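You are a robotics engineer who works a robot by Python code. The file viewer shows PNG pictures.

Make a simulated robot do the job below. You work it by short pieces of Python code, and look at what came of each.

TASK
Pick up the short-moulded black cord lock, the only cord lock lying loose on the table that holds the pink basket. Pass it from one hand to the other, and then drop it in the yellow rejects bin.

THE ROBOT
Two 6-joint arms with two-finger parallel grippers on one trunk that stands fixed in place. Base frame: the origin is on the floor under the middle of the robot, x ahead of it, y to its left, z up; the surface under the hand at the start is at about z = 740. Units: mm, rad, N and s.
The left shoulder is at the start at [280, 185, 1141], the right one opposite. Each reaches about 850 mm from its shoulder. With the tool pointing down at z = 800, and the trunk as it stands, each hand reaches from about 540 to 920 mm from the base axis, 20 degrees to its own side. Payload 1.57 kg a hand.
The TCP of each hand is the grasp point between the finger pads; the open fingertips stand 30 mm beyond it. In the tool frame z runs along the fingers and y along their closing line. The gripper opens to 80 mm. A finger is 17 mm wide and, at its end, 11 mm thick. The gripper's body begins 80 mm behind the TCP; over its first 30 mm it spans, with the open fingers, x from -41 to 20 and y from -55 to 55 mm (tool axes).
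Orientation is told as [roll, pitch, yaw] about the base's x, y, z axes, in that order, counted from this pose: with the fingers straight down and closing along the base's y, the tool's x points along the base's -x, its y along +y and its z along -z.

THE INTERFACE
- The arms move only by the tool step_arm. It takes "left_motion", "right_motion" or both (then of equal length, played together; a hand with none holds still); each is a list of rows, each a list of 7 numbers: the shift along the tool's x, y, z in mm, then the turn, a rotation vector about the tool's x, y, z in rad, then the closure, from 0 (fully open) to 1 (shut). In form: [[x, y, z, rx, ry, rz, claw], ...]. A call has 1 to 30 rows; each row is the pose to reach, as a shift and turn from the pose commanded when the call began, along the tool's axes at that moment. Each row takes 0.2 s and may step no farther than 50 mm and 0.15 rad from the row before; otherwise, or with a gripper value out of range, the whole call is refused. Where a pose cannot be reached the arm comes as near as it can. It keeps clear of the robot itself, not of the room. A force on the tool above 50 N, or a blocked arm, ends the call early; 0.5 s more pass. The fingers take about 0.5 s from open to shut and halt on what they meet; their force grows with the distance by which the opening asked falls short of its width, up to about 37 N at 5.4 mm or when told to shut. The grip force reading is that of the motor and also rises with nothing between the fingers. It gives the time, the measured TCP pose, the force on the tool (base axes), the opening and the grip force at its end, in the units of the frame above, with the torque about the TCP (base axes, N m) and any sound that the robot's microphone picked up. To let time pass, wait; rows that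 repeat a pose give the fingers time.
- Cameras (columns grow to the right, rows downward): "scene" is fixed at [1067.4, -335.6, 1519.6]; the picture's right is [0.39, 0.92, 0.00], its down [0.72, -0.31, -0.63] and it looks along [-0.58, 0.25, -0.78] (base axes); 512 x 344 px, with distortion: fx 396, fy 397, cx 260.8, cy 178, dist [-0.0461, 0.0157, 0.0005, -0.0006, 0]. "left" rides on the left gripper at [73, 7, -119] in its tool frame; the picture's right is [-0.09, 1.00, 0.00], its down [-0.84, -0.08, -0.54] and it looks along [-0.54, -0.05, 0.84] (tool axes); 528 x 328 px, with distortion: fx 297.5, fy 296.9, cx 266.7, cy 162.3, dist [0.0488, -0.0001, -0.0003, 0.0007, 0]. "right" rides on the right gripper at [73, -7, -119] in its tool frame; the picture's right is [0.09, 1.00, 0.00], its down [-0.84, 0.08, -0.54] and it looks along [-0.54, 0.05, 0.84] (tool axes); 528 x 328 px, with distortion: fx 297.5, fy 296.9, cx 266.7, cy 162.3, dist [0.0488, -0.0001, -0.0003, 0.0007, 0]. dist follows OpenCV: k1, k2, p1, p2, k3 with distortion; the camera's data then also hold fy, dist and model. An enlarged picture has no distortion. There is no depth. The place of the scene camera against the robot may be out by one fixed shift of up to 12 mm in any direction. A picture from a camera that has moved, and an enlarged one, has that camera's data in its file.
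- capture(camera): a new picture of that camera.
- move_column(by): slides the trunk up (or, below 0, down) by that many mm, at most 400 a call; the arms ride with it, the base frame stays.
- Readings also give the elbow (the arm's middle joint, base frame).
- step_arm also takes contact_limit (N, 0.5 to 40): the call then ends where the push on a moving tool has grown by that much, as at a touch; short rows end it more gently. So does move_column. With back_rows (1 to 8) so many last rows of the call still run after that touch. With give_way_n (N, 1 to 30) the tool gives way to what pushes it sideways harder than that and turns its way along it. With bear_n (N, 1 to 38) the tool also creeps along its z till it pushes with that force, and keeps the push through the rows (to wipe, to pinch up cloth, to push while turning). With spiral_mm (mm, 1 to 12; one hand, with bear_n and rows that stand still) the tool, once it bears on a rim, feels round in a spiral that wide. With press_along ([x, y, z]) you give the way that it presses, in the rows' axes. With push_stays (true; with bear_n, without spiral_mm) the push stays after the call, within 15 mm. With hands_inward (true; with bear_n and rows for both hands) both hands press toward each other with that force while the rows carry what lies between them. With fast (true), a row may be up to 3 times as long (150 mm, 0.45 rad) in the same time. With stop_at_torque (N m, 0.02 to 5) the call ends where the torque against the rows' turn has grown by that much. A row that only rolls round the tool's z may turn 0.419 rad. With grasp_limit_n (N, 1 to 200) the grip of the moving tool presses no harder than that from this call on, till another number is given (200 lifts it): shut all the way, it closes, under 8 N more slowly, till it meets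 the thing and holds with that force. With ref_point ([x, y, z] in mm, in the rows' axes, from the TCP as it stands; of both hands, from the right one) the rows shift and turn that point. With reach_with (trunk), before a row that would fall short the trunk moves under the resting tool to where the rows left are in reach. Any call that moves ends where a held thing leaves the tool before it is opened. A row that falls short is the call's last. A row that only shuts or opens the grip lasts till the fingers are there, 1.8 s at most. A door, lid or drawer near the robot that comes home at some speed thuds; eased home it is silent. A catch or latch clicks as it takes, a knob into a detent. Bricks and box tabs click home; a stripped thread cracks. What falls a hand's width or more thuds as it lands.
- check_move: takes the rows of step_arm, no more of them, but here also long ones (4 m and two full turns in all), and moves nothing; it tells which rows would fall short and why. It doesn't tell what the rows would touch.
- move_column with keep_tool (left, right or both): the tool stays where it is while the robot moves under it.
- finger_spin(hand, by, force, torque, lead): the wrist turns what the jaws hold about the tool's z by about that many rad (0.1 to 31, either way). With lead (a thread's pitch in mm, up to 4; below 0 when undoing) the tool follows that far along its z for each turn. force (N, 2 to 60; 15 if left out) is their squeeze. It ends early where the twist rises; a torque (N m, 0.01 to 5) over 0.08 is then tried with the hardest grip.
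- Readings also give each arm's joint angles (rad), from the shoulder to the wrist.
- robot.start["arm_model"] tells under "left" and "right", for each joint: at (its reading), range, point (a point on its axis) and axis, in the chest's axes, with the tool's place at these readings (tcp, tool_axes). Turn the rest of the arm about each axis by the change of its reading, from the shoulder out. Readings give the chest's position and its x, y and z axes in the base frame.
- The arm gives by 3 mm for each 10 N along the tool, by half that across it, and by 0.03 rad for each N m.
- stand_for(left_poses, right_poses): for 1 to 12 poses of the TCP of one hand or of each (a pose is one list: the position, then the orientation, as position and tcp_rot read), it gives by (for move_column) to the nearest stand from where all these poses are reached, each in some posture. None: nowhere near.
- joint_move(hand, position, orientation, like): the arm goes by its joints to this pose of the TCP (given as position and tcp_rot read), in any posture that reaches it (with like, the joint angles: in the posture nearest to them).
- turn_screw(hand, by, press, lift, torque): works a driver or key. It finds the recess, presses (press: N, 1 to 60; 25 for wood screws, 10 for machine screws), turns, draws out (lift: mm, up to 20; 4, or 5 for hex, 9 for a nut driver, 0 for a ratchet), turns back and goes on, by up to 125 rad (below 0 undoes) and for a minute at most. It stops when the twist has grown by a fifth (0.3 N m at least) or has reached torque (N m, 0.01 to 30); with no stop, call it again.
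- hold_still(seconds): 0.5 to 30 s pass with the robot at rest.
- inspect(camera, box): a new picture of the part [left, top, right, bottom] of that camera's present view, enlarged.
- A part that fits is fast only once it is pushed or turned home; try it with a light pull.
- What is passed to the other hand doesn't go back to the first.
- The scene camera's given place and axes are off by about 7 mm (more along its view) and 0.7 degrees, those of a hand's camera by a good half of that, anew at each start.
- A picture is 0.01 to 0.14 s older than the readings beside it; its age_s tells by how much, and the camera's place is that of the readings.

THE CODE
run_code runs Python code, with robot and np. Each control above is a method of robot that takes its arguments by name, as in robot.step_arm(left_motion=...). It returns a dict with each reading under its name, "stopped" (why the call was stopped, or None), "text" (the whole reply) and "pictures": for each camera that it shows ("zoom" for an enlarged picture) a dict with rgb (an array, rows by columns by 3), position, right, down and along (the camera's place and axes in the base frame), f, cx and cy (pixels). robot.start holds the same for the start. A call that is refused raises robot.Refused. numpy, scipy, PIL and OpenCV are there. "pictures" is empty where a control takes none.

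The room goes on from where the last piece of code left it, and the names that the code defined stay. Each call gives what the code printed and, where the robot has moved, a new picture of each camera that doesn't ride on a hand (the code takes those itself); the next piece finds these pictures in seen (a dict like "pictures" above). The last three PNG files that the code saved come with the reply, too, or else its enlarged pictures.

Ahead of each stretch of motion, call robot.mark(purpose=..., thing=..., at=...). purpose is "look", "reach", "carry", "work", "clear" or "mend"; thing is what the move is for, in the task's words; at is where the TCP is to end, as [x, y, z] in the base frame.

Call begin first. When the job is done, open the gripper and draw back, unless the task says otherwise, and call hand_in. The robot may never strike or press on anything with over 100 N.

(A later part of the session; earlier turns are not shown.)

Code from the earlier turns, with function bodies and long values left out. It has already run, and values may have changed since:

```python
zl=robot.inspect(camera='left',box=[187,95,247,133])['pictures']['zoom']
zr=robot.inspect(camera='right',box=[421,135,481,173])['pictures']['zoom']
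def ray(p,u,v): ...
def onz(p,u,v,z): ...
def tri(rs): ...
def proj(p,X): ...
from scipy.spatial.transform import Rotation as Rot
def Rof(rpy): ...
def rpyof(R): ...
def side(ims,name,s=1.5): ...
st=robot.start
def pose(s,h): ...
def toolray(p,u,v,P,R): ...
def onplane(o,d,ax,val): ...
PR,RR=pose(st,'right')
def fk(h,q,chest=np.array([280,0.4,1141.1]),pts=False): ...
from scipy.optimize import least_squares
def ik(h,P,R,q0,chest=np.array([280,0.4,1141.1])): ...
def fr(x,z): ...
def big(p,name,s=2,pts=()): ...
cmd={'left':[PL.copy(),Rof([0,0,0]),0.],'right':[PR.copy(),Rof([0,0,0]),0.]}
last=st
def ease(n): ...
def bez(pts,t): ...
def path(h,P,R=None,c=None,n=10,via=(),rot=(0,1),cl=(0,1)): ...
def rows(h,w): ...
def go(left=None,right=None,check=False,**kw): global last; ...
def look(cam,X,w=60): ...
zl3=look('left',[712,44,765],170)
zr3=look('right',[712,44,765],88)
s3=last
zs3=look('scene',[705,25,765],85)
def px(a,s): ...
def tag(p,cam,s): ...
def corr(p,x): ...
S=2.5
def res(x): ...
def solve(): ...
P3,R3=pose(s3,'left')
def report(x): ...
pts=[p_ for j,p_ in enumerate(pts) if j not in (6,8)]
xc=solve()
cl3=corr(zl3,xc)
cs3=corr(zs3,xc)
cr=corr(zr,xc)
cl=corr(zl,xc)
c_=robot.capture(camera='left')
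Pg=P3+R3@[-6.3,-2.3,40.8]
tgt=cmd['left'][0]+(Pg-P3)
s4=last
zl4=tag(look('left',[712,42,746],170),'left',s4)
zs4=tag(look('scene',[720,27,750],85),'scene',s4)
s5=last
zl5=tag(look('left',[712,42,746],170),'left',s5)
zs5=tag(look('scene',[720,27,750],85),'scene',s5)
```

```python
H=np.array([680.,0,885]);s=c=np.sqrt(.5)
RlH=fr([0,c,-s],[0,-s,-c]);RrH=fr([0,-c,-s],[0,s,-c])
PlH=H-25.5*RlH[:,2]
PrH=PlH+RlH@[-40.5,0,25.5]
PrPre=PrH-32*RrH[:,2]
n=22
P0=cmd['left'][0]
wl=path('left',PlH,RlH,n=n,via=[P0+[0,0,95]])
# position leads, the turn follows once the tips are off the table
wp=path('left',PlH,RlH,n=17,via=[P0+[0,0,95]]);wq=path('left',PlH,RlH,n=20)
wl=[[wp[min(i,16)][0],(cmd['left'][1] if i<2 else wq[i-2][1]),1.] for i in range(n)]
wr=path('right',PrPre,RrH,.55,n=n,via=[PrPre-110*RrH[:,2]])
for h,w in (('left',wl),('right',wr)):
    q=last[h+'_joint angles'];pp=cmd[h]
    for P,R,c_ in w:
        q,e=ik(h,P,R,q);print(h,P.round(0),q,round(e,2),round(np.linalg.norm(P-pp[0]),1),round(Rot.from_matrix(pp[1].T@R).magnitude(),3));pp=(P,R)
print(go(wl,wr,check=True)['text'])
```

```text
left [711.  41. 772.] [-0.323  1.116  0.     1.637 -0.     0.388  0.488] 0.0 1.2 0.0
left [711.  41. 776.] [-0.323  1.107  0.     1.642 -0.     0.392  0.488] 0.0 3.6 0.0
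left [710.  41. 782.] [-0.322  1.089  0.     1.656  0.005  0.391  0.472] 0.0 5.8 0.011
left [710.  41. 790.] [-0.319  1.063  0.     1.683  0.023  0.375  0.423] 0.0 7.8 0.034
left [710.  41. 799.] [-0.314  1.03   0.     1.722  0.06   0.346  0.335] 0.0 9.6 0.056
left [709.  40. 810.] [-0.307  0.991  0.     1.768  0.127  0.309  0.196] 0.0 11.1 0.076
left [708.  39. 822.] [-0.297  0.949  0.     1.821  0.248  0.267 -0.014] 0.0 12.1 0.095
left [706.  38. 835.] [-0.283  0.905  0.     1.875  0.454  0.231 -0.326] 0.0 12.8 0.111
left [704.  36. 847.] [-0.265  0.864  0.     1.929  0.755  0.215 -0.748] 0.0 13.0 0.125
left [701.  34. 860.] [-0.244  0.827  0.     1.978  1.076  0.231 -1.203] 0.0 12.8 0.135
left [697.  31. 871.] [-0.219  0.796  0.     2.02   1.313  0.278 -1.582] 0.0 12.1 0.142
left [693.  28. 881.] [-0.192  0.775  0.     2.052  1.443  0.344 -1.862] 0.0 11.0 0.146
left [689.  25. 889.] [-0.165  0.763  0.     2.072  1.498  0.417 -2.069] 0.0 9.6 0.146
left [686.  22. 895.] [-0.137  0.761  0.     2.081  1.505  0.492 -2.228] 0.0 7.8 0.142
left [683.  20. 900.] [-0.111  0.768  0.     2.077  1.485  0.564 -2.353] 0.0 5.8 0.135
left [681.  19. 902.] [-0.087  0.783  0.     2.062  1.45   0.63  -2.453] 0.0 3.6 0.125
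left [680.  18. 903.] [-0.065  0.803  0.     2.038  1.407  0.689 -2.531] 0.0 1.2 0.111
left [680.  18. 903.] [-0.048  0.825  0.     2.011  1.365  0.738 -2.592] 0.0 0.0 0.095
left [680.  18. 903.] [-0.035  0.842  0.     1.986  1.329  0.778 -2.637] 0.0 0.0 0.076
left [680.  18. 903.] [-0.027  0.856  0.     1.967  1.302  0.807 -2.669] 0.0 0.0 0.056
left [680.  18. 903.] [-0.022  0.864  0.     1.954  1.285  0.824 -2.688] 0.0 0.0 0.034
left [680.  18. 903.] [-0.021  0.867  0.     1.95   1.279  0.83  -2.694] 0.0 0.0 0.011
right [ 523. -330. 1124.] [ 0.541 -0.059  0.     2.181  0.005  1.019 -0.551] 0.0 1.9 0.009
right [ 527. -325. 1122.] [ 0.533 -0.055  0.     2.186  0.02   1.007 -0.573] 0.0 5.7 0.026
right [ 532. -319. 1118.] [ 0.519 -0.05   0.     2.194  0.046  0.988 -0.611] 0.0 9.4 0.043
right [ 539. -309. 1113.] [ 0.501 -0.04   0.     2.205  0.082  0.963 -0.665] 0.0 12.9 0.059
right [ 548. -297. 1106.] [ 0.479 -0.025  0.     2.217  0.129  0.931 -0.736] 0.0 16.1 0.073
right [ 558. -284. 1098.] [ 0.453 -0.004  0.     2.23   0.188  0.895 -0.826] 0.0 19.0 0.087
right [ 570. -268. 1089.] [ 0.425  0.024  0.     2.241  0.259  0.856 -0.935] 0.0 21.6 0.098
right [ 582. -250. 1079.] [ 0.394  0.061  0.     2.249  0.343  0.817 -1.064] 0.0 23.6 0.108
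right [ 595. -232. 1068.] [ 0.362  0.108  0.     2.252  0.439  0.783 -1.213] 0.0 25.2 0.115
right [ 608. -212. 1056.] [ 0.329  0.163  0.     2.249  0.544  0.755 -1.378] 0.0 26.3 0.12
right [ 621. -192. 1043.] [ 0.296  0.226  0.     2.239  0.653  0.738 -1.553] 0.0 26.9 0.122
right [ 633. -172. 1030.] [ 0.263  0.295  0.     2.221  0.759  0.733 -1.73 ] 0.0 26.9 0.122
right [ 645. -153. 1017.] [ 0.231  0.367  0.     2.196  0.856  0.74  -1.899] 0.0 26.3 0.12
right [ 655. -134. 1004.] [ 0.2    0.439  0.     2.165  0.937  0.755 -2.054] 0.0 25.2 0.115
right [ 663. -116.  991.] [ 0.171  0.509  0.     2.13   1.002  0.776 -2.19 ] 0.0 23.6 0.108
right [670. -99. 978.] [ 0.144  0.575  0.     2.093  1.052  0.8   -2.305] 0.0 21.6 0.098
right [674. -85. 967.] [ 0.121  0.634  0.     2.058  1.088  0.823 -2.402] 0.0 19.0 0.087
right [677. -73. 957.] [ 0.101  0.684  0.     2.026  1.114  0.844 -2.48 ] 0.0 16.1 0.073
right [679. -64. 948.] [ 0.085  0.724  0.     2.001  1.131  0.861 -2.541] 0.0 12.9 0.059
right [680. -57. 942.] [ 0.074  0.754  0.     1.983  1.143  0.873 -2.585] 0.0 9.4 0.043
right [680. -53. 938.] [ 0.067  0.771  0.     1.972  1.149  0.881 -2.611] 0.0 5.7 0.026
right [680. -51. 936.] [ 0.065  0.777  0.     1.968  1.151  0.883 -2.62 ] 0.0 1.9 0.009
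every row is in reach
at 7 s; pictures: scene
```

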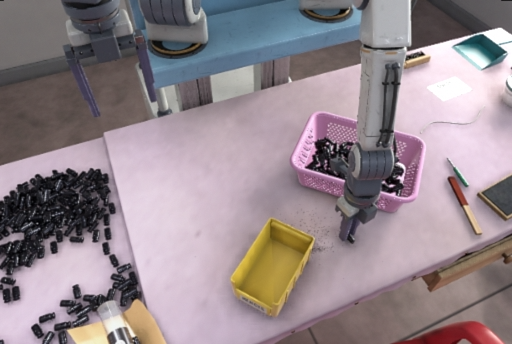

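```python
H=np.array([690.,0,905])
PlH=H-25.5*RlH[:,2];PrH=PlH+RlH@[-40.5,0,25.5];PrPre=PrH-32*RrH[:,2]
def tiltyaw(t,y): return Rot.from_euler('x',t).as_matrix()@Rof([0,0,y])
assert np.allclose(tiltyaw(-np.pi/4,-np.pi/2),RlH) and np.allclose(tiltyaw(np.pi/4,np.pi/2),RrH)
def trap(n,a=4):
    v=np.minimum(1,np.minimum(np.arange(1,n+1),np.arange(n,0,-1))/a);return np.cumsum(v)/v.sum()
n=19
wl=path('left',PlH,RlH,n=n,via=[P0+[0,0,105]]);wr=path('right',PrPre,RrH,.55,n=n,via=[PrPre-110*RrH[:,2]])
sl=np.r_[0,0,0,trap(n-3,3)];sr=ease(n)
for i in range(n):
    wl[i][1]=tiltyaw(-np.pi/4*sl[i],.165+(-np.pi/2-.165)*sl[i]);wr[i][1]=tiltyaw(np.pi/4*sr[i],np.pi/2*sr[i])
ok=True
for h,w in (('left',wl),('right',wr)):
    q=np.array(last[h+'_joint angles']);pp=cmd[h];m=[]
    for P,R,c_ in w:
        q2,e=ik(h,P,R,q);m.append([np.abs(q2-q).max(),-q2[5],e,np.linalg.norm(P-pp[0]),Rot.from_matrix(pp[1].T@R).magnitude()]);pp=(P,R);q=q2
    m=np.max(m,0);print(h,m);ok&=m[0]<.35 and m[4]<.15
ck=go(wl,wr,check=True)['text'];print(ck)
if ok and 'every row' in ck:
    robot.mark(purpose='carry',thing='short-moulded black cord lock, to the other hand',at=PlH.tolist())
    go(wl,wr);s6=last
    zr6=tag(look('right',H+[0,-12,12],170),'right',s6);big(zr6,'a.png',2.5)
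    zl6=tag(look('left',H+[0,-20,20],220),'left',s6);big(zl6,'b.png',2.5)
    zs6=tag(look('scene',H+[5,-30,15],85),'scene',s6);big(zs6,'c.png',2.5)
```

```text
left [ 0.285 -0.388  0.    12.965  0.136]
right [ 0.172 -0.908  0.    30.833  0.145]
every row is in reach
time_s: 11.5
left_position: [691.0, 17.5, 924.0]
left_tcp_rot: [0.0, -0.783, -1.574]
left_contact_force: [0.6, -0.1, 0.2]
left_ft_torque: [-0.05, 0.02, 0.05]
left_opening: 13.4
left_grip_force: 17.9
left_joint angles: [-0.021, 0.824, 0.0, 1.92, 1.216, 0.852, -2.602]
left_elbow: [546.0, 178.5, 1338.1]
right_position: [688.1, -50.9, 956.5]
right_tcp_rot: [-0.002, -0.783, 1.574]
right_contact_force: [0.5, -0.4, 0.5]
right_ft_torque: [-0.02, -0.01, 0.0]
right_opening: 36.2
right_grip_force: 0.0
right_joint angles: [0.059, 0.738, 0.0, 1.937, 1.101, 0.909, -2.538]
right_elbow: [526.7, -200.9, 1359.9]
left joints allow a turn about the tool's z of: [0.349, -5.585]
right joints allow a turn about the tool's z of: [5.411, -0.349]
trunk travel left (down, up): [-736.0, 254.0]
chest position: [280.0, 0.4, 1141.1]
chest axes: [[1.0, 0.0, -0.0001], [0.0, 1.0, 0.0], [0.0001, 0.0, 1.0]]
at 11 s; pictures: scene, a.png, b.png, c.png
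```

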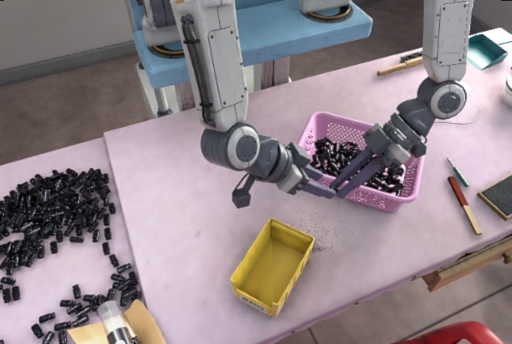

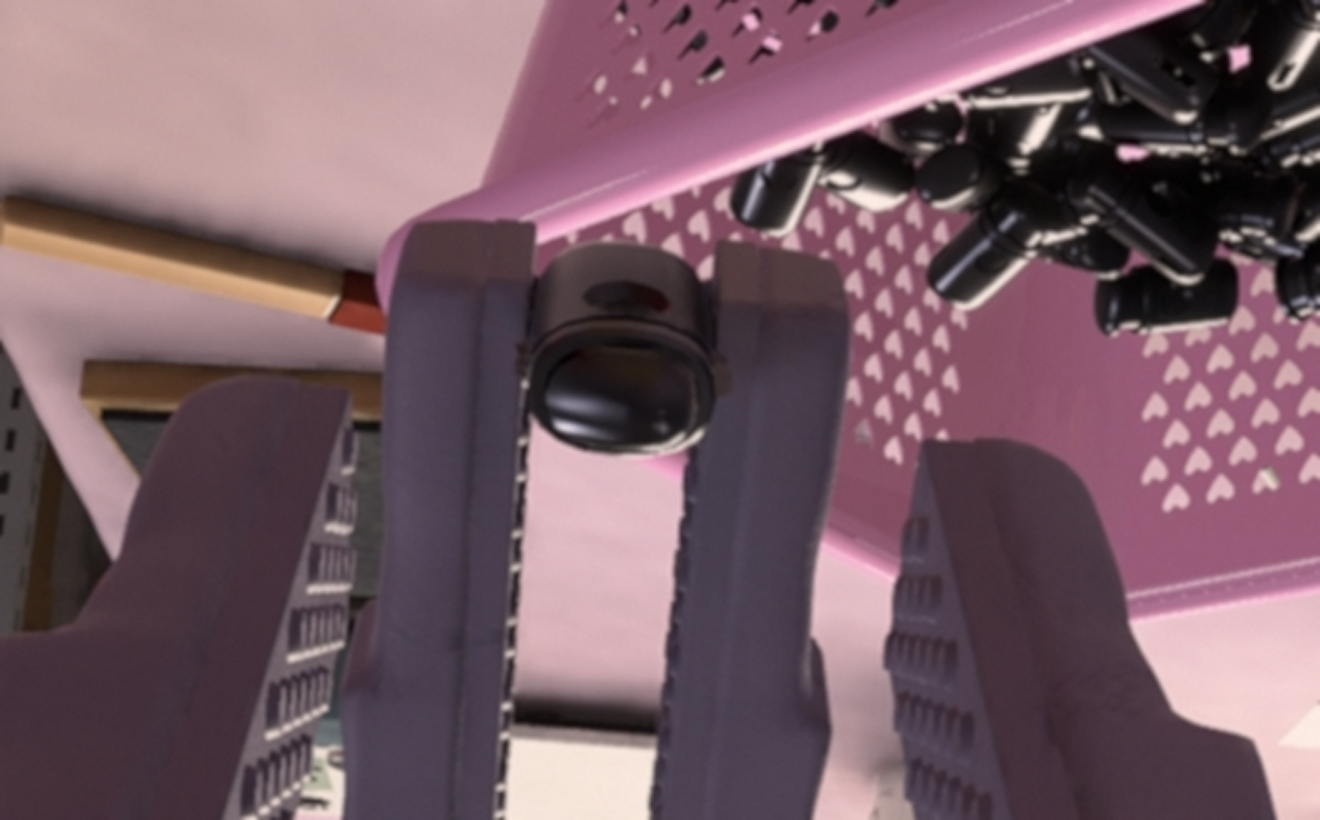

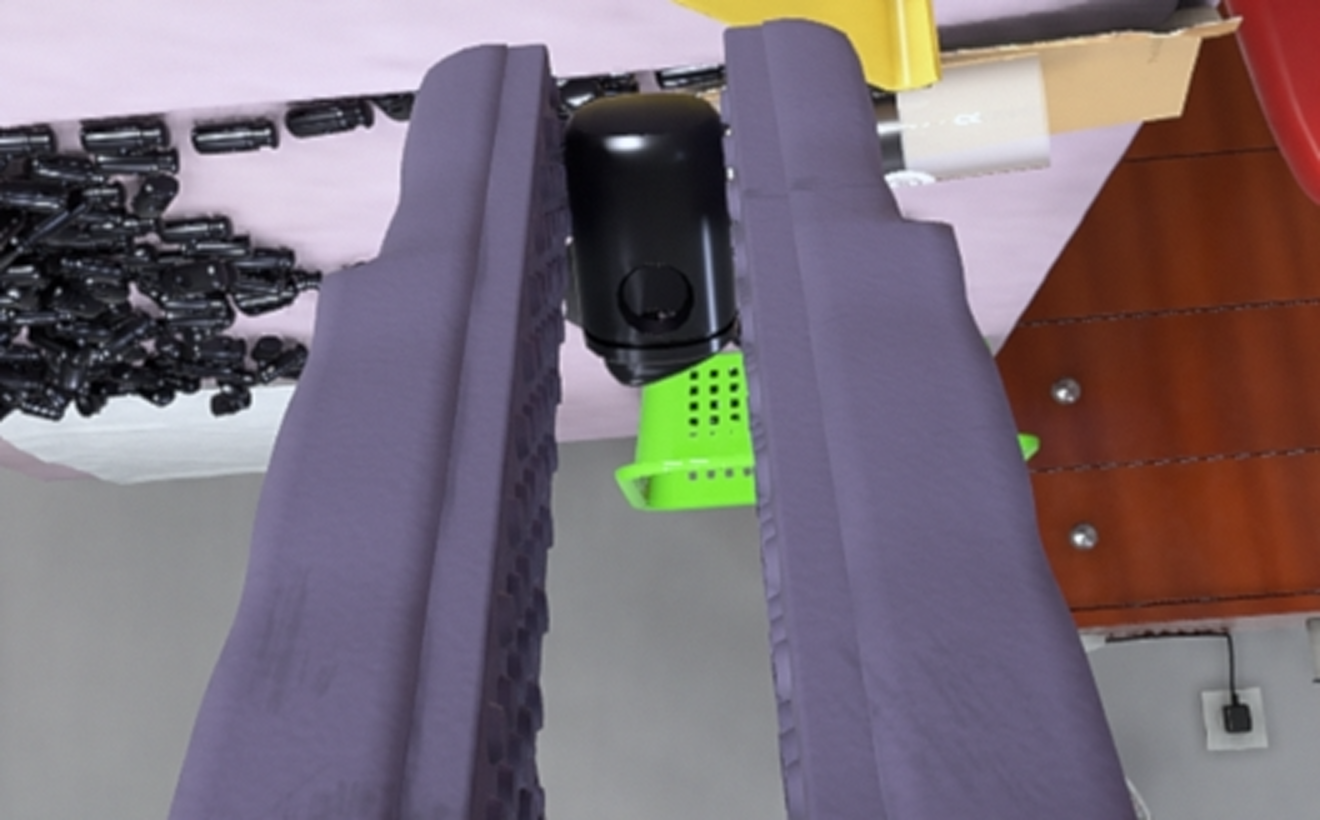

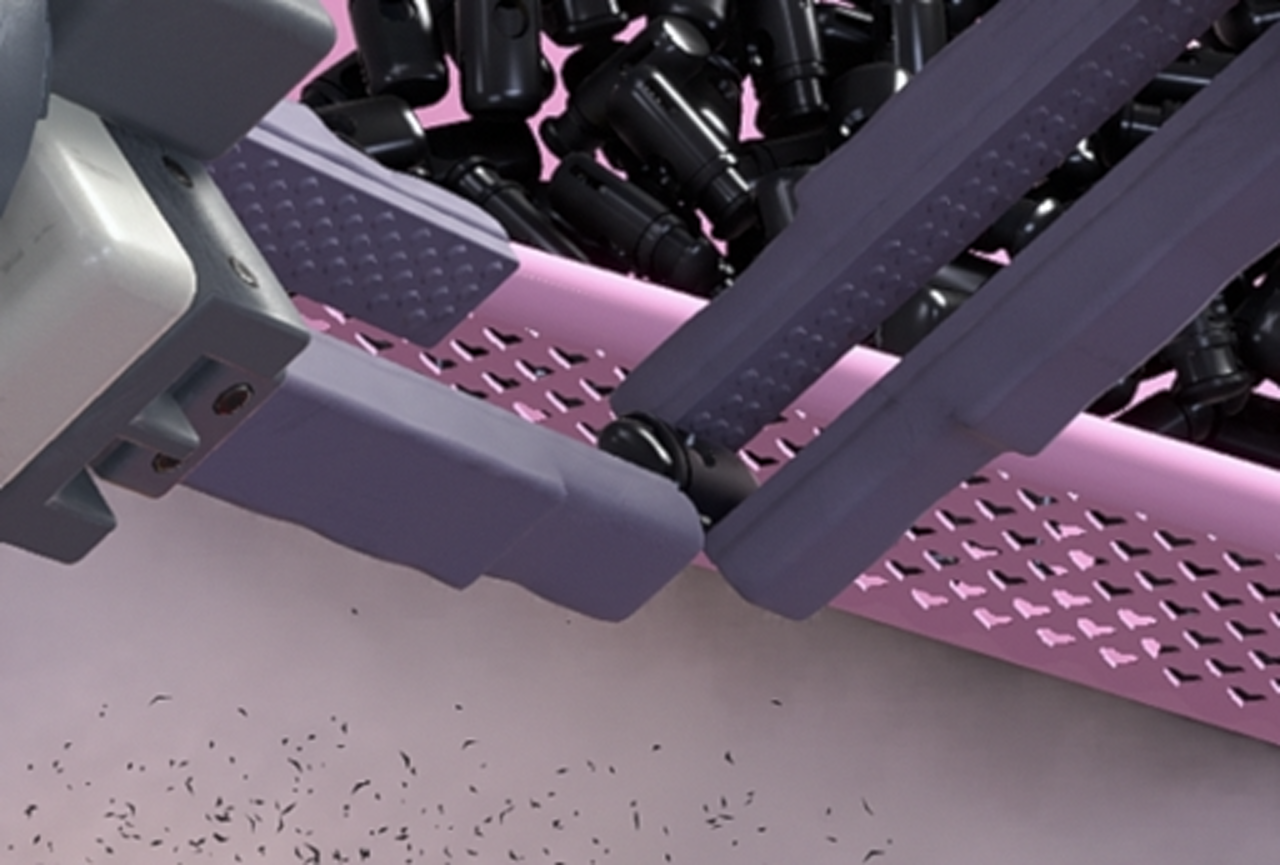

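```python
Pl6,Rl6=pose(s6,'left');Pr6,Rr6=pose(s6,'right')
cr6=corr(zr6,xc);cs6=corr(zs6,xc)
def up(u): return (u+.5)*S-.5
for loc,obs in (([-8.2,7.8,30],(530,287)),([-8.2,-7.8,30],(716,303)),([8.2,7.8,30],(535,223)),([8.2,-7.8,30],(717,240)),([-20,0,25.5],(622,384))):
    X=Pl6+Rl6@loc;t_=Rr6.T@(X-Pr6);o,d=toolray(cr6,*px(obs,S),Pr6,Rr6)
    print(loc,'kin',t_,'pred px',up(proj(cr6,X)),obs,'cam',onplane(o,d,2,t_[2]),'scene',up(proj(cs6,X)))
for loc in ([8.2,-19.2,30],[8.2,19.2,30],[-8.2,19.2,30],[-8.2,-19.2,30]):
    X=Pr6+Rr6@loc;print(loc,up(proj(cr6,X)),up(proj(cs6,X)))
print(Rr6.T@Rl6)
```

```text
[-8.2, 7.8, 30] kin [  4.525 -10.62   63.21 ] pred px [539.34  248.416] (530, 287) cam [  1.343 -11.155  63.21 ] scene [701.16  542.896]
[-8.2, -7.8, 30] kin [ 4.454  4.98  63.249] pred px [737.601 267.145] (716, 303) cam [ 1.389  3.597 63.249] scene [640.82  454.604]
[8.2, 7.8, 30] kin [  4.446 -10.661  79.609] pred px [548.375 184.749] (535, 223) cam [  1.069 -11.576  79.609] scene [765.403 568.969]
[8.2, -7.8, 30] kin [ 4.375  4.938 79.649] pred px [732.596 202.432] (717, 240) cam [ 1.024  3.967 79.649] scene [705.232 481.715]
[-20, 0, 25.5] kin [ 0.046 -2.81  51.408] pred px [631.765 367.842] (622, 384) cam [-1.301 -3.43  51.408] scene [648.64 455.85]
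[8.2, -19.2, 30] [386.076 350.504] [578.986 557.035]
[8.2, 19.2, 30] [969.657 402.066] [429.839 335.828]
[-8.2, 19.2, 30] [931.615 622.227] [521.482 249.996]
[-8.2, -19.2, 30] [380.003 576.188] [674.666 470.37 ]
[[-0.005  0.005  1.   ]
 [-0.003 -1.     0.005]
 [ 1.    -0.003  0.005]]
at 11 s; pictures: none, as the robot has not moved
```

```python
for p_,s_,h in ((zr,st,'right'),(zr3,s3,'right'),(zr6,s6,'right'),(zl,st,'left'),(zl3,s3,'left'),(zl4,s4,'left'),(zl6,s6,'left')):
    P,R=pose(s_,h);print(h,R.T@(p_['position']-P),R.T@p_['along'],R.T@p_['right'])
# right camera in its tool frame, from the start (where it fits its own fingertips)
c0=corr(zr,xc)
def toolcam(p):
    q=dict(p);q['position']=RR.T@(c0['position']-PR)
    for k in('right','down','along'):q[k]=RR.T@c0[k]
    return q
tc=toolcam(zr6)
for loc in ([8.2,-19.2,30],[8.2,19.2,30]): print(loc,up(proj(tc,loc)))
print(onz(tc,*px((349,390),S),30),onz(tc,*px((919,440),S),30))
for zz in (60,63.2,66):
    a,b=onz(tc,*px((530,287),S),zz),onz(tc,*px((716,303),S),zz);a2,b2=onz(tc,*px((535,223),S),zz+16.4),onz(tc,*px((717,240),S),zz+16.4)
    print(zz,a,b,(a+b)/2,a2,b2)
# scene camera: shift it onto the right fingertips, then triangulate the left tips
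def f(x):
    q=dict(cs6);q['position']=cs6['position']+x[:3];m=x[3:];o=[x[:3]/4]
    for loc,uv in (([8.2,19.2,30],(432,348)),([-8.2,19.2,30],(518,264))): o.append((up(proj(q,Pr6+Rr6@loc))-uv)/2)
    o.append((up(proj(q,Pr6+Rr6@(m+[0,-7.5,0])))-(704,541))/2)
    o.append((up(proj(tc,m+[0,-7.5,0]))-(530,287))/4);o.append((up(proj(tc,m+[0,7.5,0]))-(716,303))/4)
    return np.concatenate(o)
so=least_squares(f,[0,0,0,4,0,63]);print(so.x,so.fun)
```

```text
right [  74.88    -5.2   -119.875] [-0.538  0.051  0.842] [ 0.092  0.996 -0.001]
right [  74.88    -5.2   -119.875] [-0.538  0.051  0.842] [ 0.092  0.996 -0.001]
right [  72.215   -7.105 -119.401] [-0.54   0.048  0.841] [0.091 0.996 0.002]
left [  75.02     7.78  -120.433] [-0.541 -0.049  0.84 ] [-0.092  0.996 -0.002]
left [  73.501    8.515 -119.793] [-0.541 -0.051  0.839] [-0.092  0.996  0.001]
left [  74.769    7.007 -120.598] [-0.539 -0.051  0.841] [-0.092  0.996  0.001]
left [  74.122    5.862 -119.337] [-0.542 -0.049  0.839] [-0.092  0.996 -0.001]
[8.2, -19.2, 30] [349.287 388.231]
[8.2, 19.2, 30] [926.468 438.952]
[  8.075 -19.222  30.   ] [ 8.078 18.704 30.   ]
60 [ 5.423 -8.623 60.   ] [ 5.491  5.887 60.   ] [ 5.457 -1.368 60.   ] [ 5.101 -9.004 76.4  ] [ 5.079  6.306 76.4  ]
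63.2 [ 4.275 -8.713 63.2  ] [ 4.344  6.064 63.2  ] [ 4.31  -1.325 63.2  ] [ 4.046 -9.092 79.6  ] [ 4.024  6.475 79.6  ]
66 [ 3.271 -8.792 66.   ] [ 3.34   6.219 66.   ] [ 3.306 -1.286 66.   ] [ 3.124 -9.17  82.4  ] [ 3.101  6.623 82.4  ]
[ 0.345 -0.527  3.154  3.623 -1.219 64.952] [ 0.086 -0.132  0.789 -1.348  0.115  1.302 -0.594  0.031  0.463  0.101
  0.085  0.305  0.314]
at 11 s; pictures: none, as the robot has not moved
```

```python
tgt=cmd['right'][0]+cmd['right'][1]@[-.7,-1.1,32]
robot.mark(purpose='reach',thing='short-moulded black cord lock, in the left hand',at=tgt.tolist())
go(right=path('right',tgt,c=.65,n=5),contact_limit=4);s7=last
zr7=tag(look('right',H+[0,-8,8],150),'right',s7);big(zr7,'a.png',2.5)
zl7=tag(look('left',H+[0,-8,8],170),'left',s7);big(zl7,'b.png',2.5)
zs7=tag(look('scene',H+[5,-22,10],70),'scene',s7);big(zs7,'c.png',2.5)
```

```text
time_s: 13.5
left_position: [690.9, 17.4, 924.0]
left_tcp_rot: [0.0, -0.783, -1.572]
left_contact_force: [0.1, 0.4, 0.3]
left_ft_torque: [-0.03, 0.0, 0.01]
left_opening: 13.4
left_grip_force: 17.7
left_joint angles: [-0.021, 0.824, 0.0, 1.922, 1.216, 0.852, -2.602]
left_elbow: [546.0, 178.5, 1338.1]
right_position: [690.5, -27.4, 934.3]
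right_tcp_rot: [-0.001, -0.783, 1.574]
right_contact_force: [0.0, 0.0, -0.4]
right_ft_torque: [0.02, 0.0, -0.02]
right_opening: 28.9
right_grip_force: 0.1
right_joint angles: [0.003, 0.794, 0.0, 1.927, 1.178, 0.867, -2.58]
right_elbow: [539.7, -185.1, 1346.7]
right joints allow a turn about the tool's z of: [5.585, -0.349]
trunk travel left (down, up): [-736.0, 254.0]
chest position: [280.0, 0.4, 1141.1]
chest axes: [[1.0, 0.0, -0.0001], [0.0, 1.0, 0.0], [0.0001, 0.0, 1.0]]
at 14 s; pictures: scene, a.png, b.png, c.png
```

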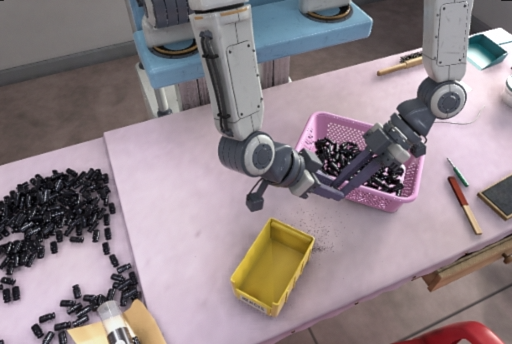

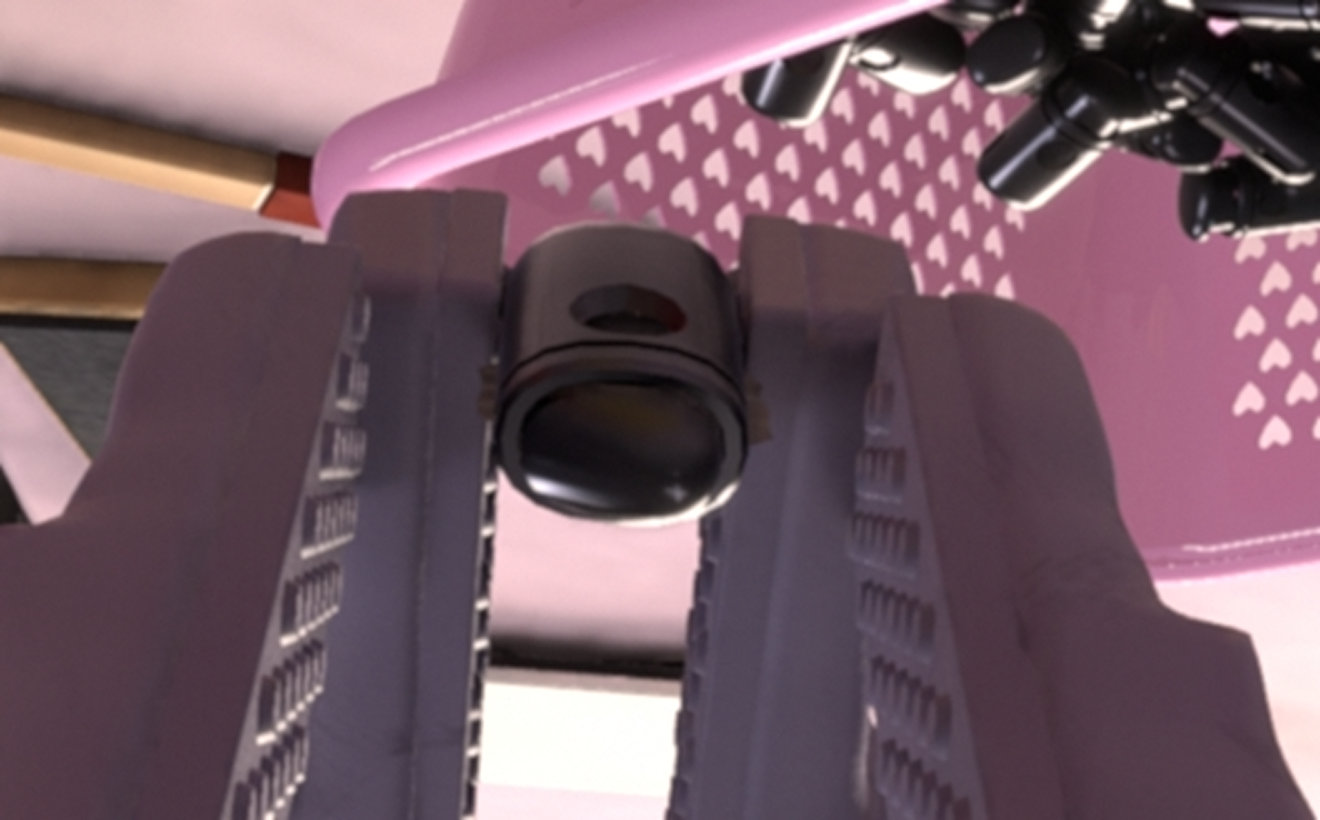

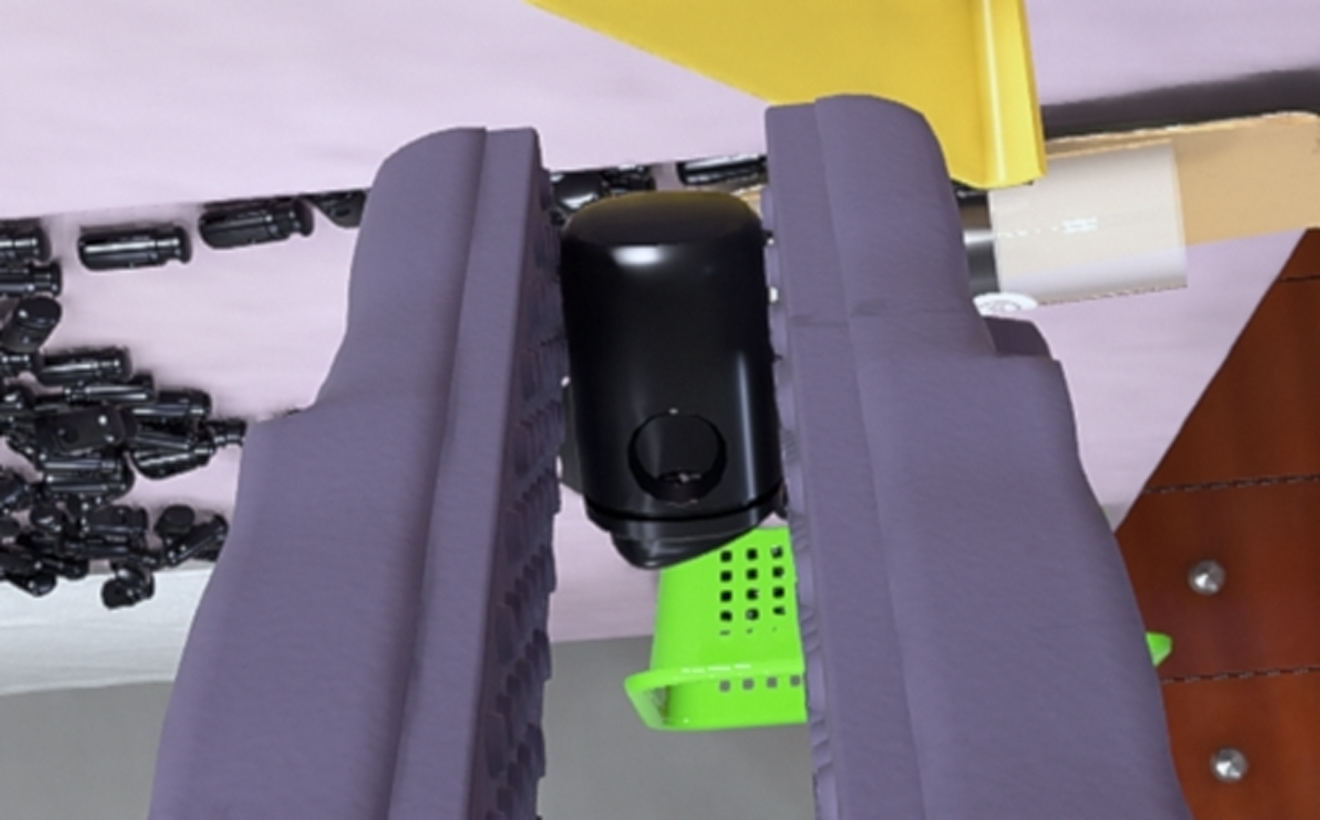

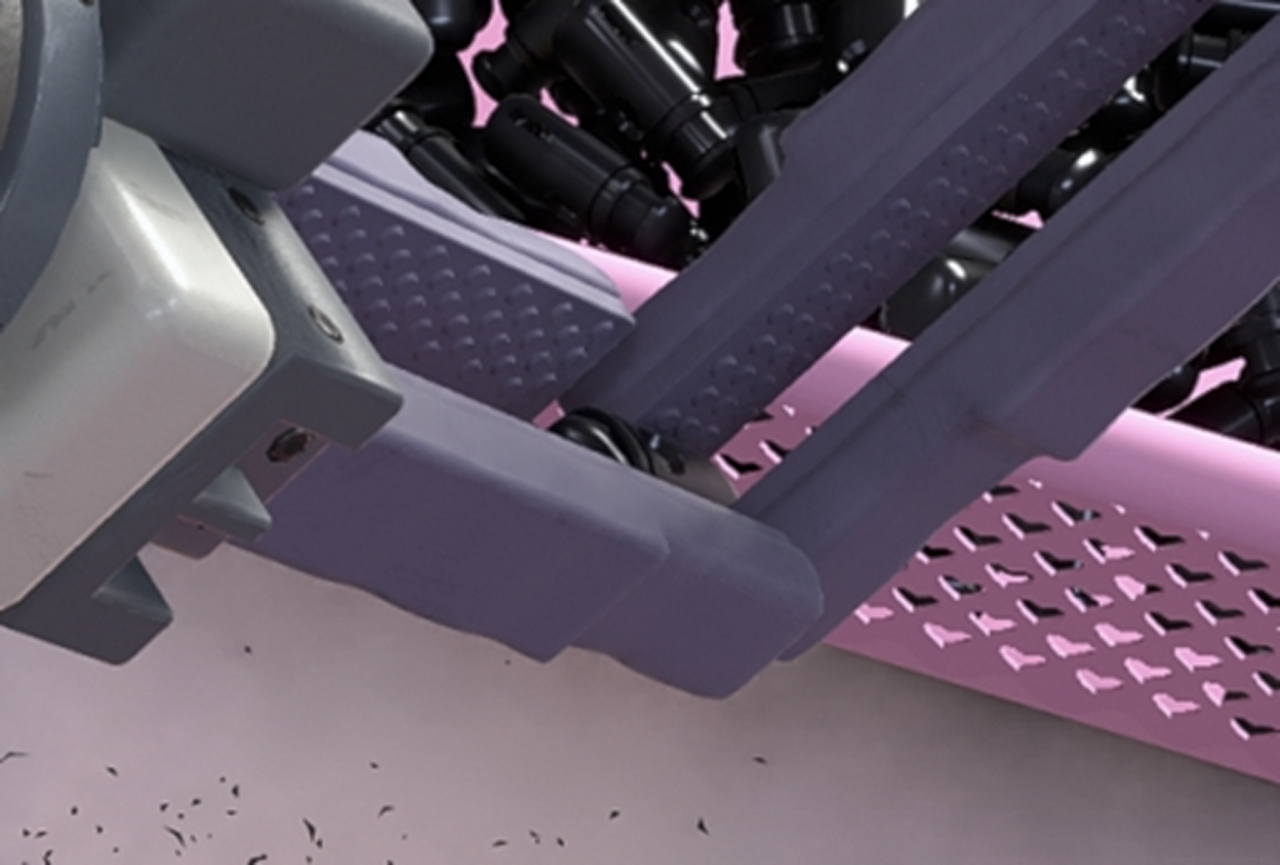

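```python
Pr7,Rr7=pose(s7,'right');tc7=toolcam(zr7);dd=Rr6.T@(Pr7-Pr6);print(dd)
E=[]
for a6,a7 in (((530,287),(502,293)),((716,303),(746,313)),((535,223),(508,194)),((717,240),(745,215)),((627,298),(628,309))):
    o,d=ray(tc,*px(a6,S));X=tri([(o-dd,d),ray(tc7,*px(a7,S))]);E.append(X[0]);print(X)
cs7=corr(zs7,xc)
def f(x):
    q=dict(cs7);q['position']=cs7['position']+x[:3];m=x[3:];o=[x[:3]/4]
    o.append((up(proj(q,Pr7+Rr7@[-8.2,15.5,30]))-(636,324))/2)
    q6=dict(cs6);q6['position']=q['position']
    o.append((up(proj(q6,Pr7+Rr7@(m+[0,-7.5,0])))-(704,541))/2)
    o.append((up(proj(tc7,m+[0,-7.5,0]))-(502,293))/4);o.append((up(proj(tc7,m+[0,7.5,0]))-(746,313))/4)
    return np.concatenate(o)
so=least_squares(f,[0,0,0,4,0,33]);print(so.x,so.fun)
if 30.5<so.x[5]<34.5:
    go(right=path('right',cmd['right'][0],c=1.,n=1),grasp_limit_n=18);s8=last
    big(look('right',H+[0,-8,8],150),'a.png',2.5);big(look('left',H+[0,-8,8],170),'b.png',2.5);big(look('scene',H+[5,-22,10],70),'c.png',2.5)
```

```text
[-0.991 -2.411 32.312]
(array([ 2.849, -6.963, 37.537]), [0.47482403796183975, 0.4748240379618376])
(array([ 1.414,  8.529, 41.38 ]), [0.5496649355111481, 0.549664935511147])
(array([ 2.072, -7.426, 56.185]), [0.4983377887887366, 0.4983377887887362])
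(array([ 0.214,  9.125, 61.353]), [0.5281695307147093, 0.5281695307147031])
(array([ 2.629,  0.953, 37.433]), [0.563668552956323, 0.5636685529563208])
[ 0.307  0.802  0.648  4.713  0.054 33.192] [ 0.077  0.2    0.162 -0.067 -0.12   0.095  0.138 -0.498 -0.175  0.638
  0.242]
time_s: 14.7
left_position: [691.1, 17.4, 924.3]
left_tcp_rot: [0.0, -0.783, -1.572]
left_contact_force: [-0.2, 0.1, -0.2]
left_mean force: [0.39, 0.18, 0.34]
left_ft_torque: [-0.04, 0.02, 0.01]
left_opening: 13.4
left_grip_force: 18.1
left_joint angles: [-0.021, 0.824, 0.0, 1.92, 1.216, 0.852, -2.601]
left_elbow: [546.0, 178.5, 1338.1]
right_position: [690.4, -27.6, 934.4]
right_tcp_rot: [0.003, -0.782, 1.571]
right_contact_force: [-1.4, -0.5, -0.1]
right_mean force: [0.09, -0.12, 0.16]
right_ft_torque: [0.03, -0.04, 0.0]
right_opening: 14.2
right_grip_force: 18.1
right_joint angles: [0.003, 0.794, 0.0, 1.927, 1.176, 0.867, -2.576]
right_elbow: [539.7, -185.1, 1346.7]
right joints allow a turn about the tool's z of: [5.585, -0.349]
trunk travel left (down, up): [-736.0, 254.0]
chest position: [280.0, 0.4, 1141.1]
chest axes: [[1.0, 0.0, -0.0001], [0.0, 1.0, 0.0], [0.0001, 0.0, 1.0]]
at 15 s; pictures: scene, a.png, b.png, c.png
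```

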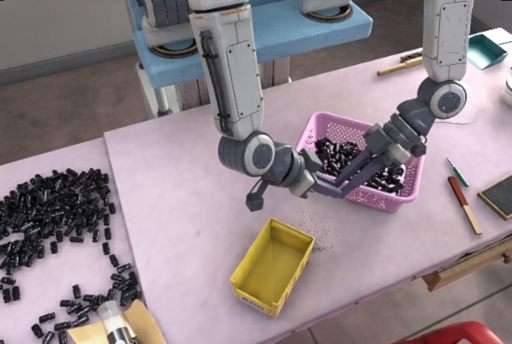

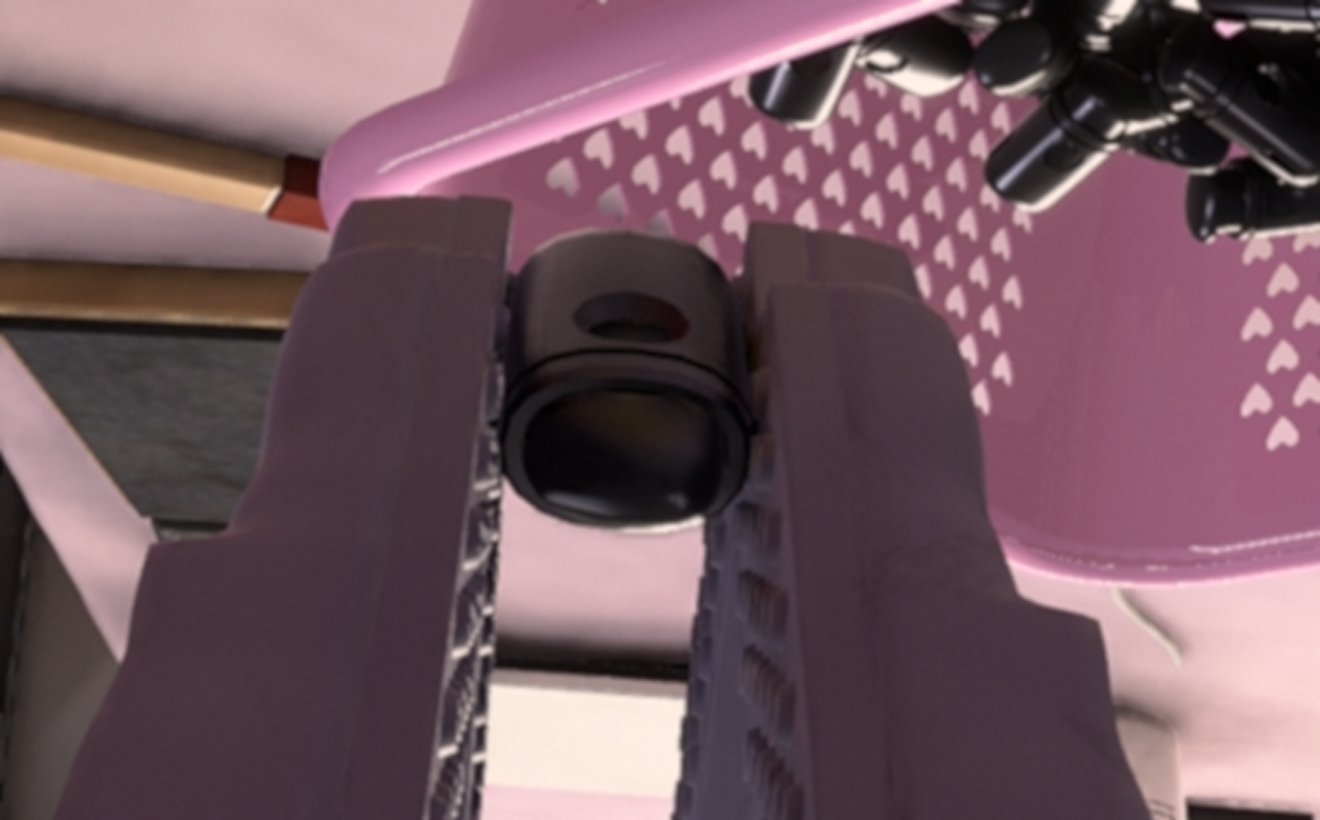

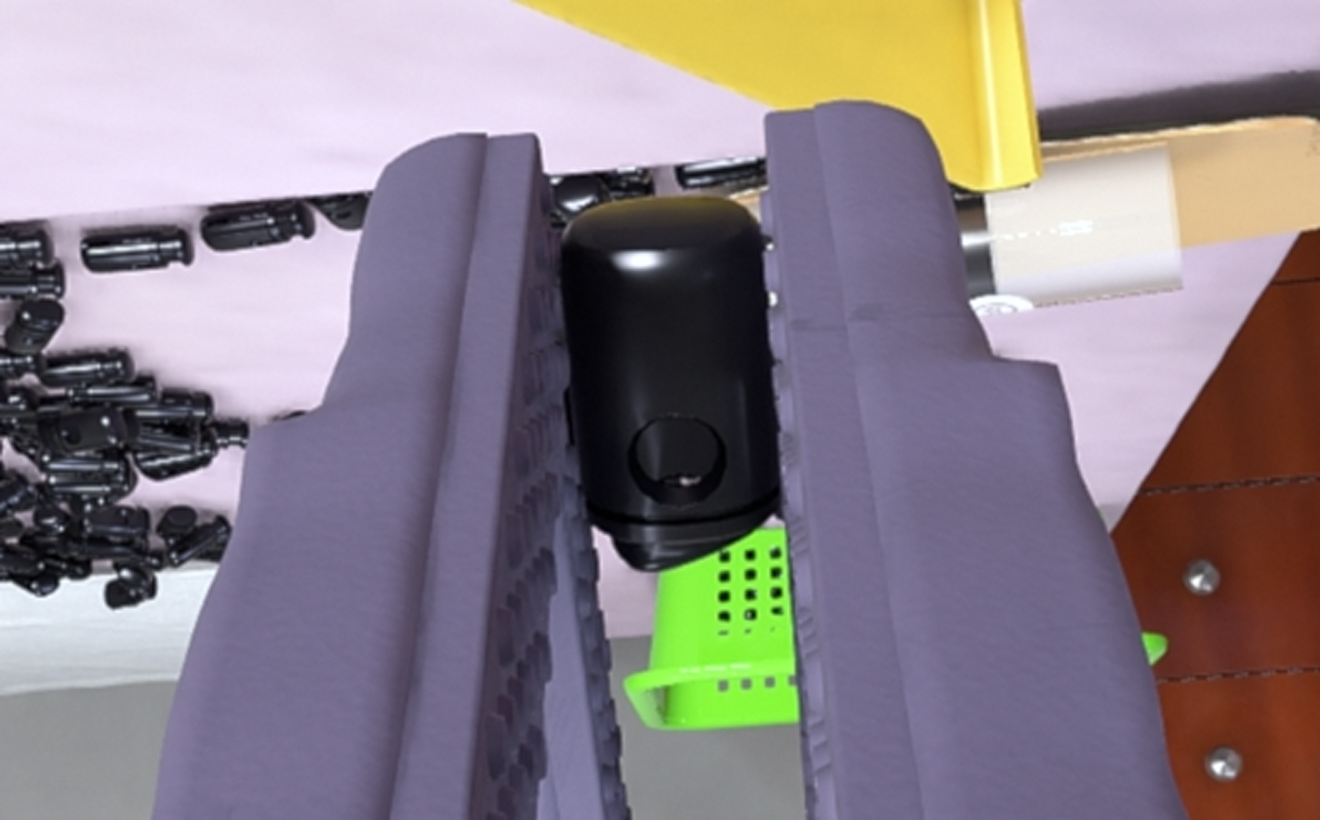

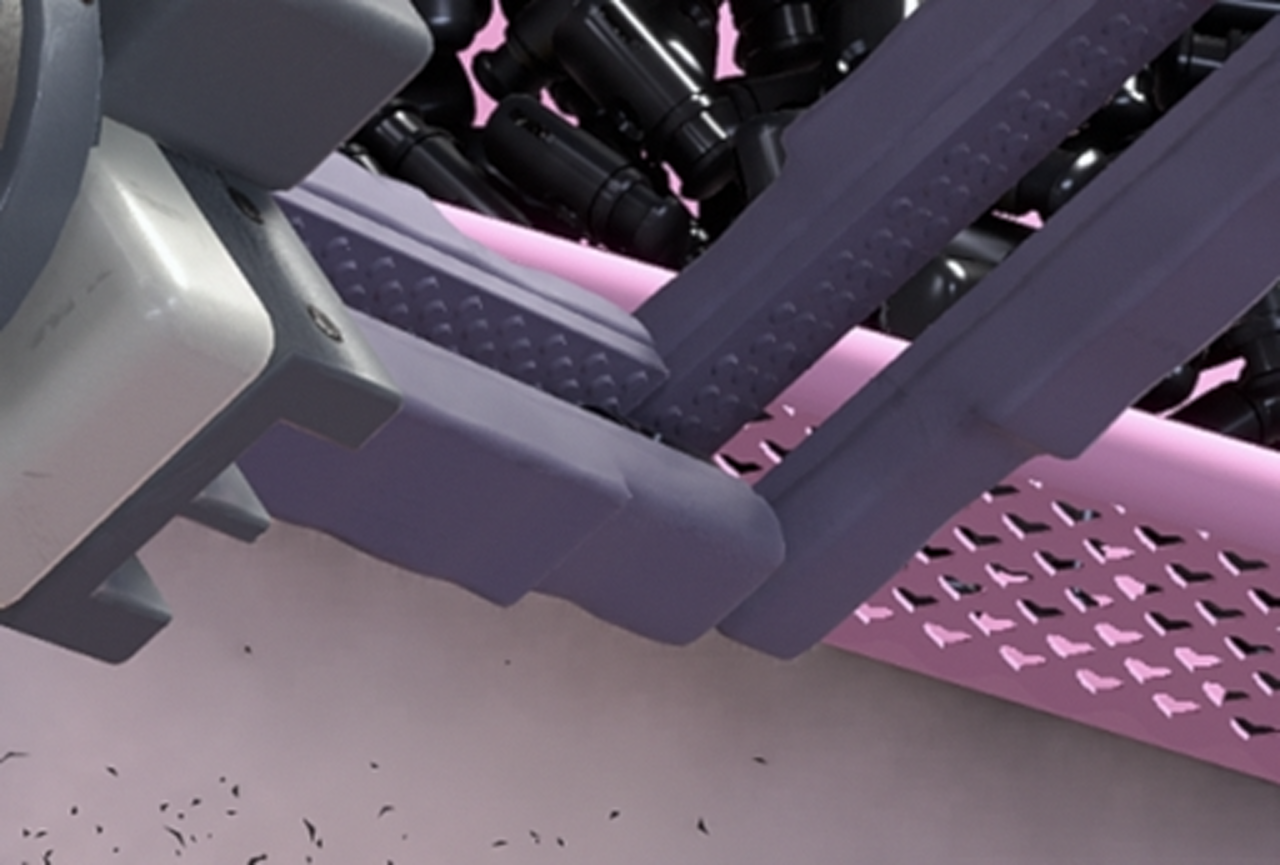

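```python
Pb=cmd['left'][0]+[0,105,70]
robot.mark(purpose='clear',thing='short-moulded black cord lock',at=Pb.tolist())
w0=path('left',cmd['left'][0],c=.6,n=1)
w1=path('left',Pb,n=7)
for i,e in enumerate(w1): e[2]=max(0,.6-.15*(i+1))
go(left=w0+w1)
big(look('right',H+[0,-8,8],150),'a.png',2);big(look('scene',H+[5,-22,10],85),'b.png',2)
```

```text
time_s: 17.1
left_position: [688.9, 123.5, 994.8]
left_tcp_rot: [0.001, -0.783, -1.574]
left_contact_force: [0.3, 0.6, -0.1]
left_ft_torque: [0.0, -0.01, 0.03]
left_opening: 79.8
left_grip_force: 0.1
left_joint angles: [0.23, 0.665, 0.0, 1.894, 0.92, 1.044, -2.475]
left_elbow: [504.0, 237.7, 1378.4]
right_position: [690.5, -27.6, 934.1]
right_tcp_rot: [0.003, -0.782, 1.571]
right_contact_force: [0.3, 0.1, 0.1]
right_ft_torque: [-0.01, 0.02, 0.0]
right_opening: 14.2
right_grip_force: 18.4
right_joint angles: [0.003, 0.796, 0.0, 1.927, 1.178, 0.867, -2.578]
right_elbow: [539.5, -187.8, 1344.4]
left joints allow a turn about the tool's z of: [0.524, -5.411]
trunk travel left (down, up): [-736.0, 254.0]
chest position: [280.0, 0.4, 1141.1]
chest axes: [[1.0, 0.0, -0.0001], [0.0, 1.0, 0.0], [0.0001, 0.0, 1.0]]
at 17 s; pictures: scene, a.png, b.png
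```

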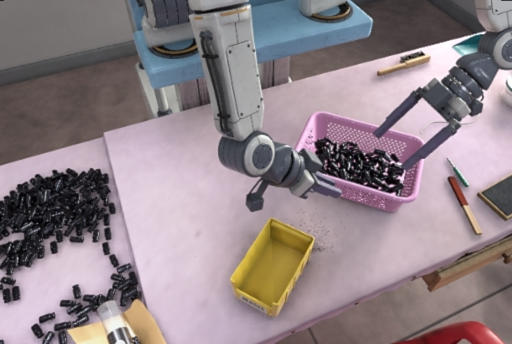

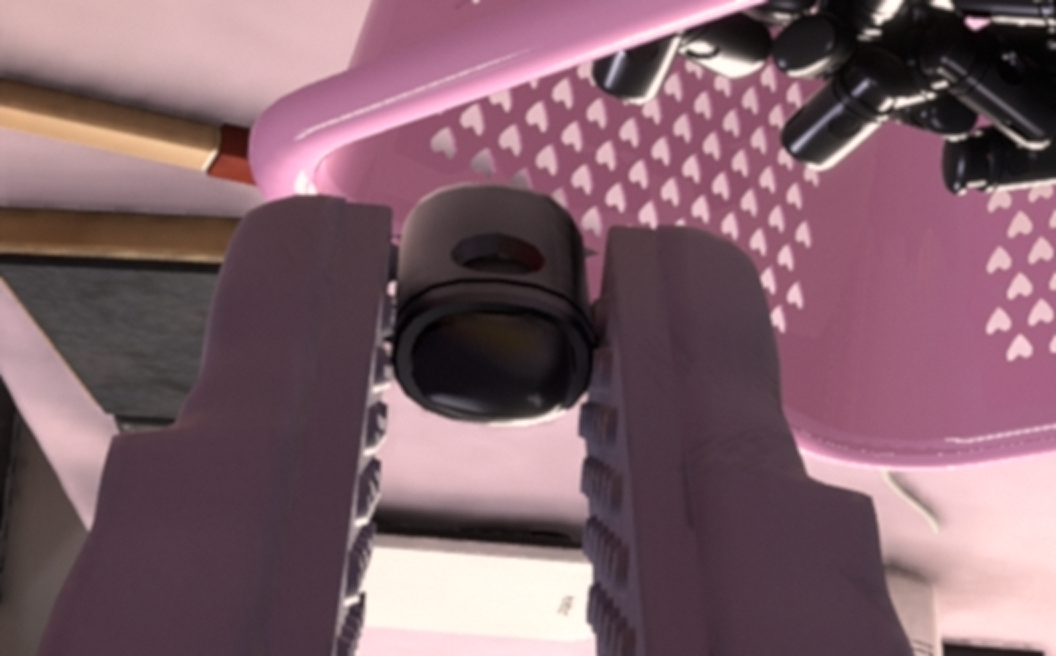

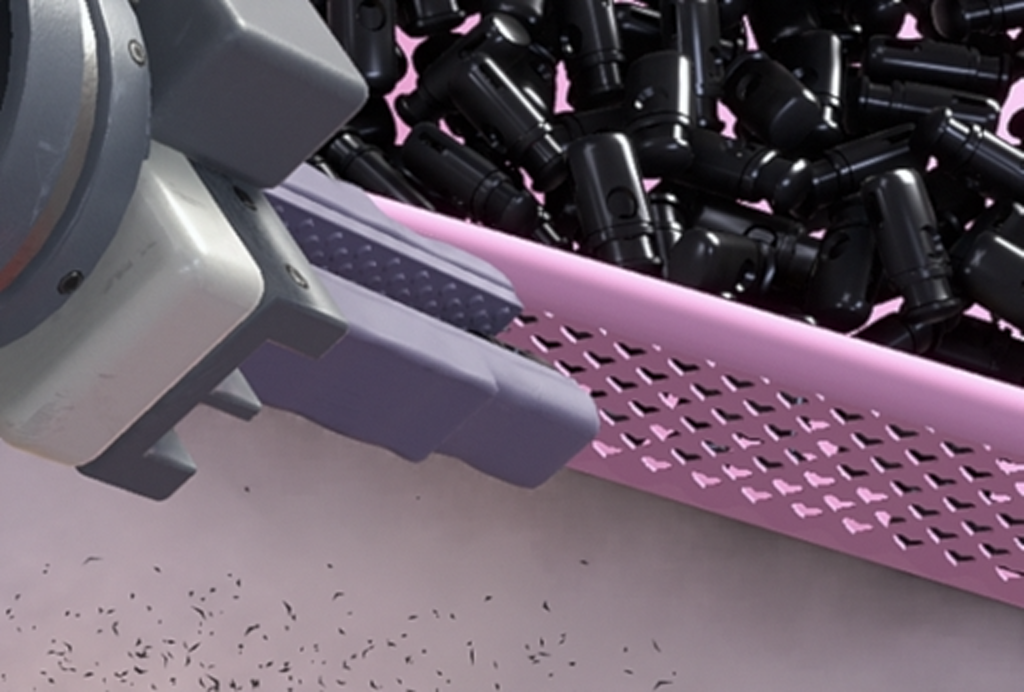

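```python
Rd=tiltyaw(np.radians(12),np.pi/2)
Pd=np.array([727,-145,788])-30*Rd[:,2]
w=path('right',Pd,Rd,n=11,via=[[727,-158,930]])
ck=go(right=w,check=True)['text'];print(ck)
if 'every row' in ck:
    robot.mark(purpose='carry',thing='short-moulded black cord lock, to the yellow rejects bin',at=Pd.tolist())
    go(right=w)
    big(robot.capture(camera='right')['pictures']['right'],'a.png',2);big(look('scene',[735,-160,800],180),'b.png',2)
```

```text
every row is in reach
time_s: 19.9
left_position: [689.0, 123.5, 994.5]
left_tcp_rot: [0.001, -0.783, -1.574]
left_contact_force: [0.2, 0.5, 0.8]
left_ft_torque: [-0.01, 0.0, 0.0]
left_opening: 79.8
left_grip_force: 0.1
left_joint angles: [0.23, 0.667, 0.0, 1.894, 0.92, 1.044, -2.475]
left_elbow: [504.0, 237.7, 1378.4]
right_position: [726.4, -151.5, 819.0]
right_tcp_rot: [-0.002, -0.215, 1.572]
right_contact_force: [-0.6, -0.2, -0.8]
right_ft_torque: [-0.01, -0.02, 0.01]
right_opening: 14.2
right_grip_force: 17.7
right_joint angles: [0.03, 0.997, 0.0, 1.724, 0.483, 0.475, -2.042]
right_elbow: [575.2, -193.1, 1291.2]
right joints allow a turn about the tool's z of: [5.061, -0.873]
trunk travel left (down, up): [-736.0, 254.0]
chest position: [280.0, 0.4, 1141.1]
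chest axes: [[1.0, 0.0, -0.0001], [0.0, 1.0, 0.0], [0.0001, 0.0, 1.0]]
at 20 s; pictures: scene, a.png, b.png
```

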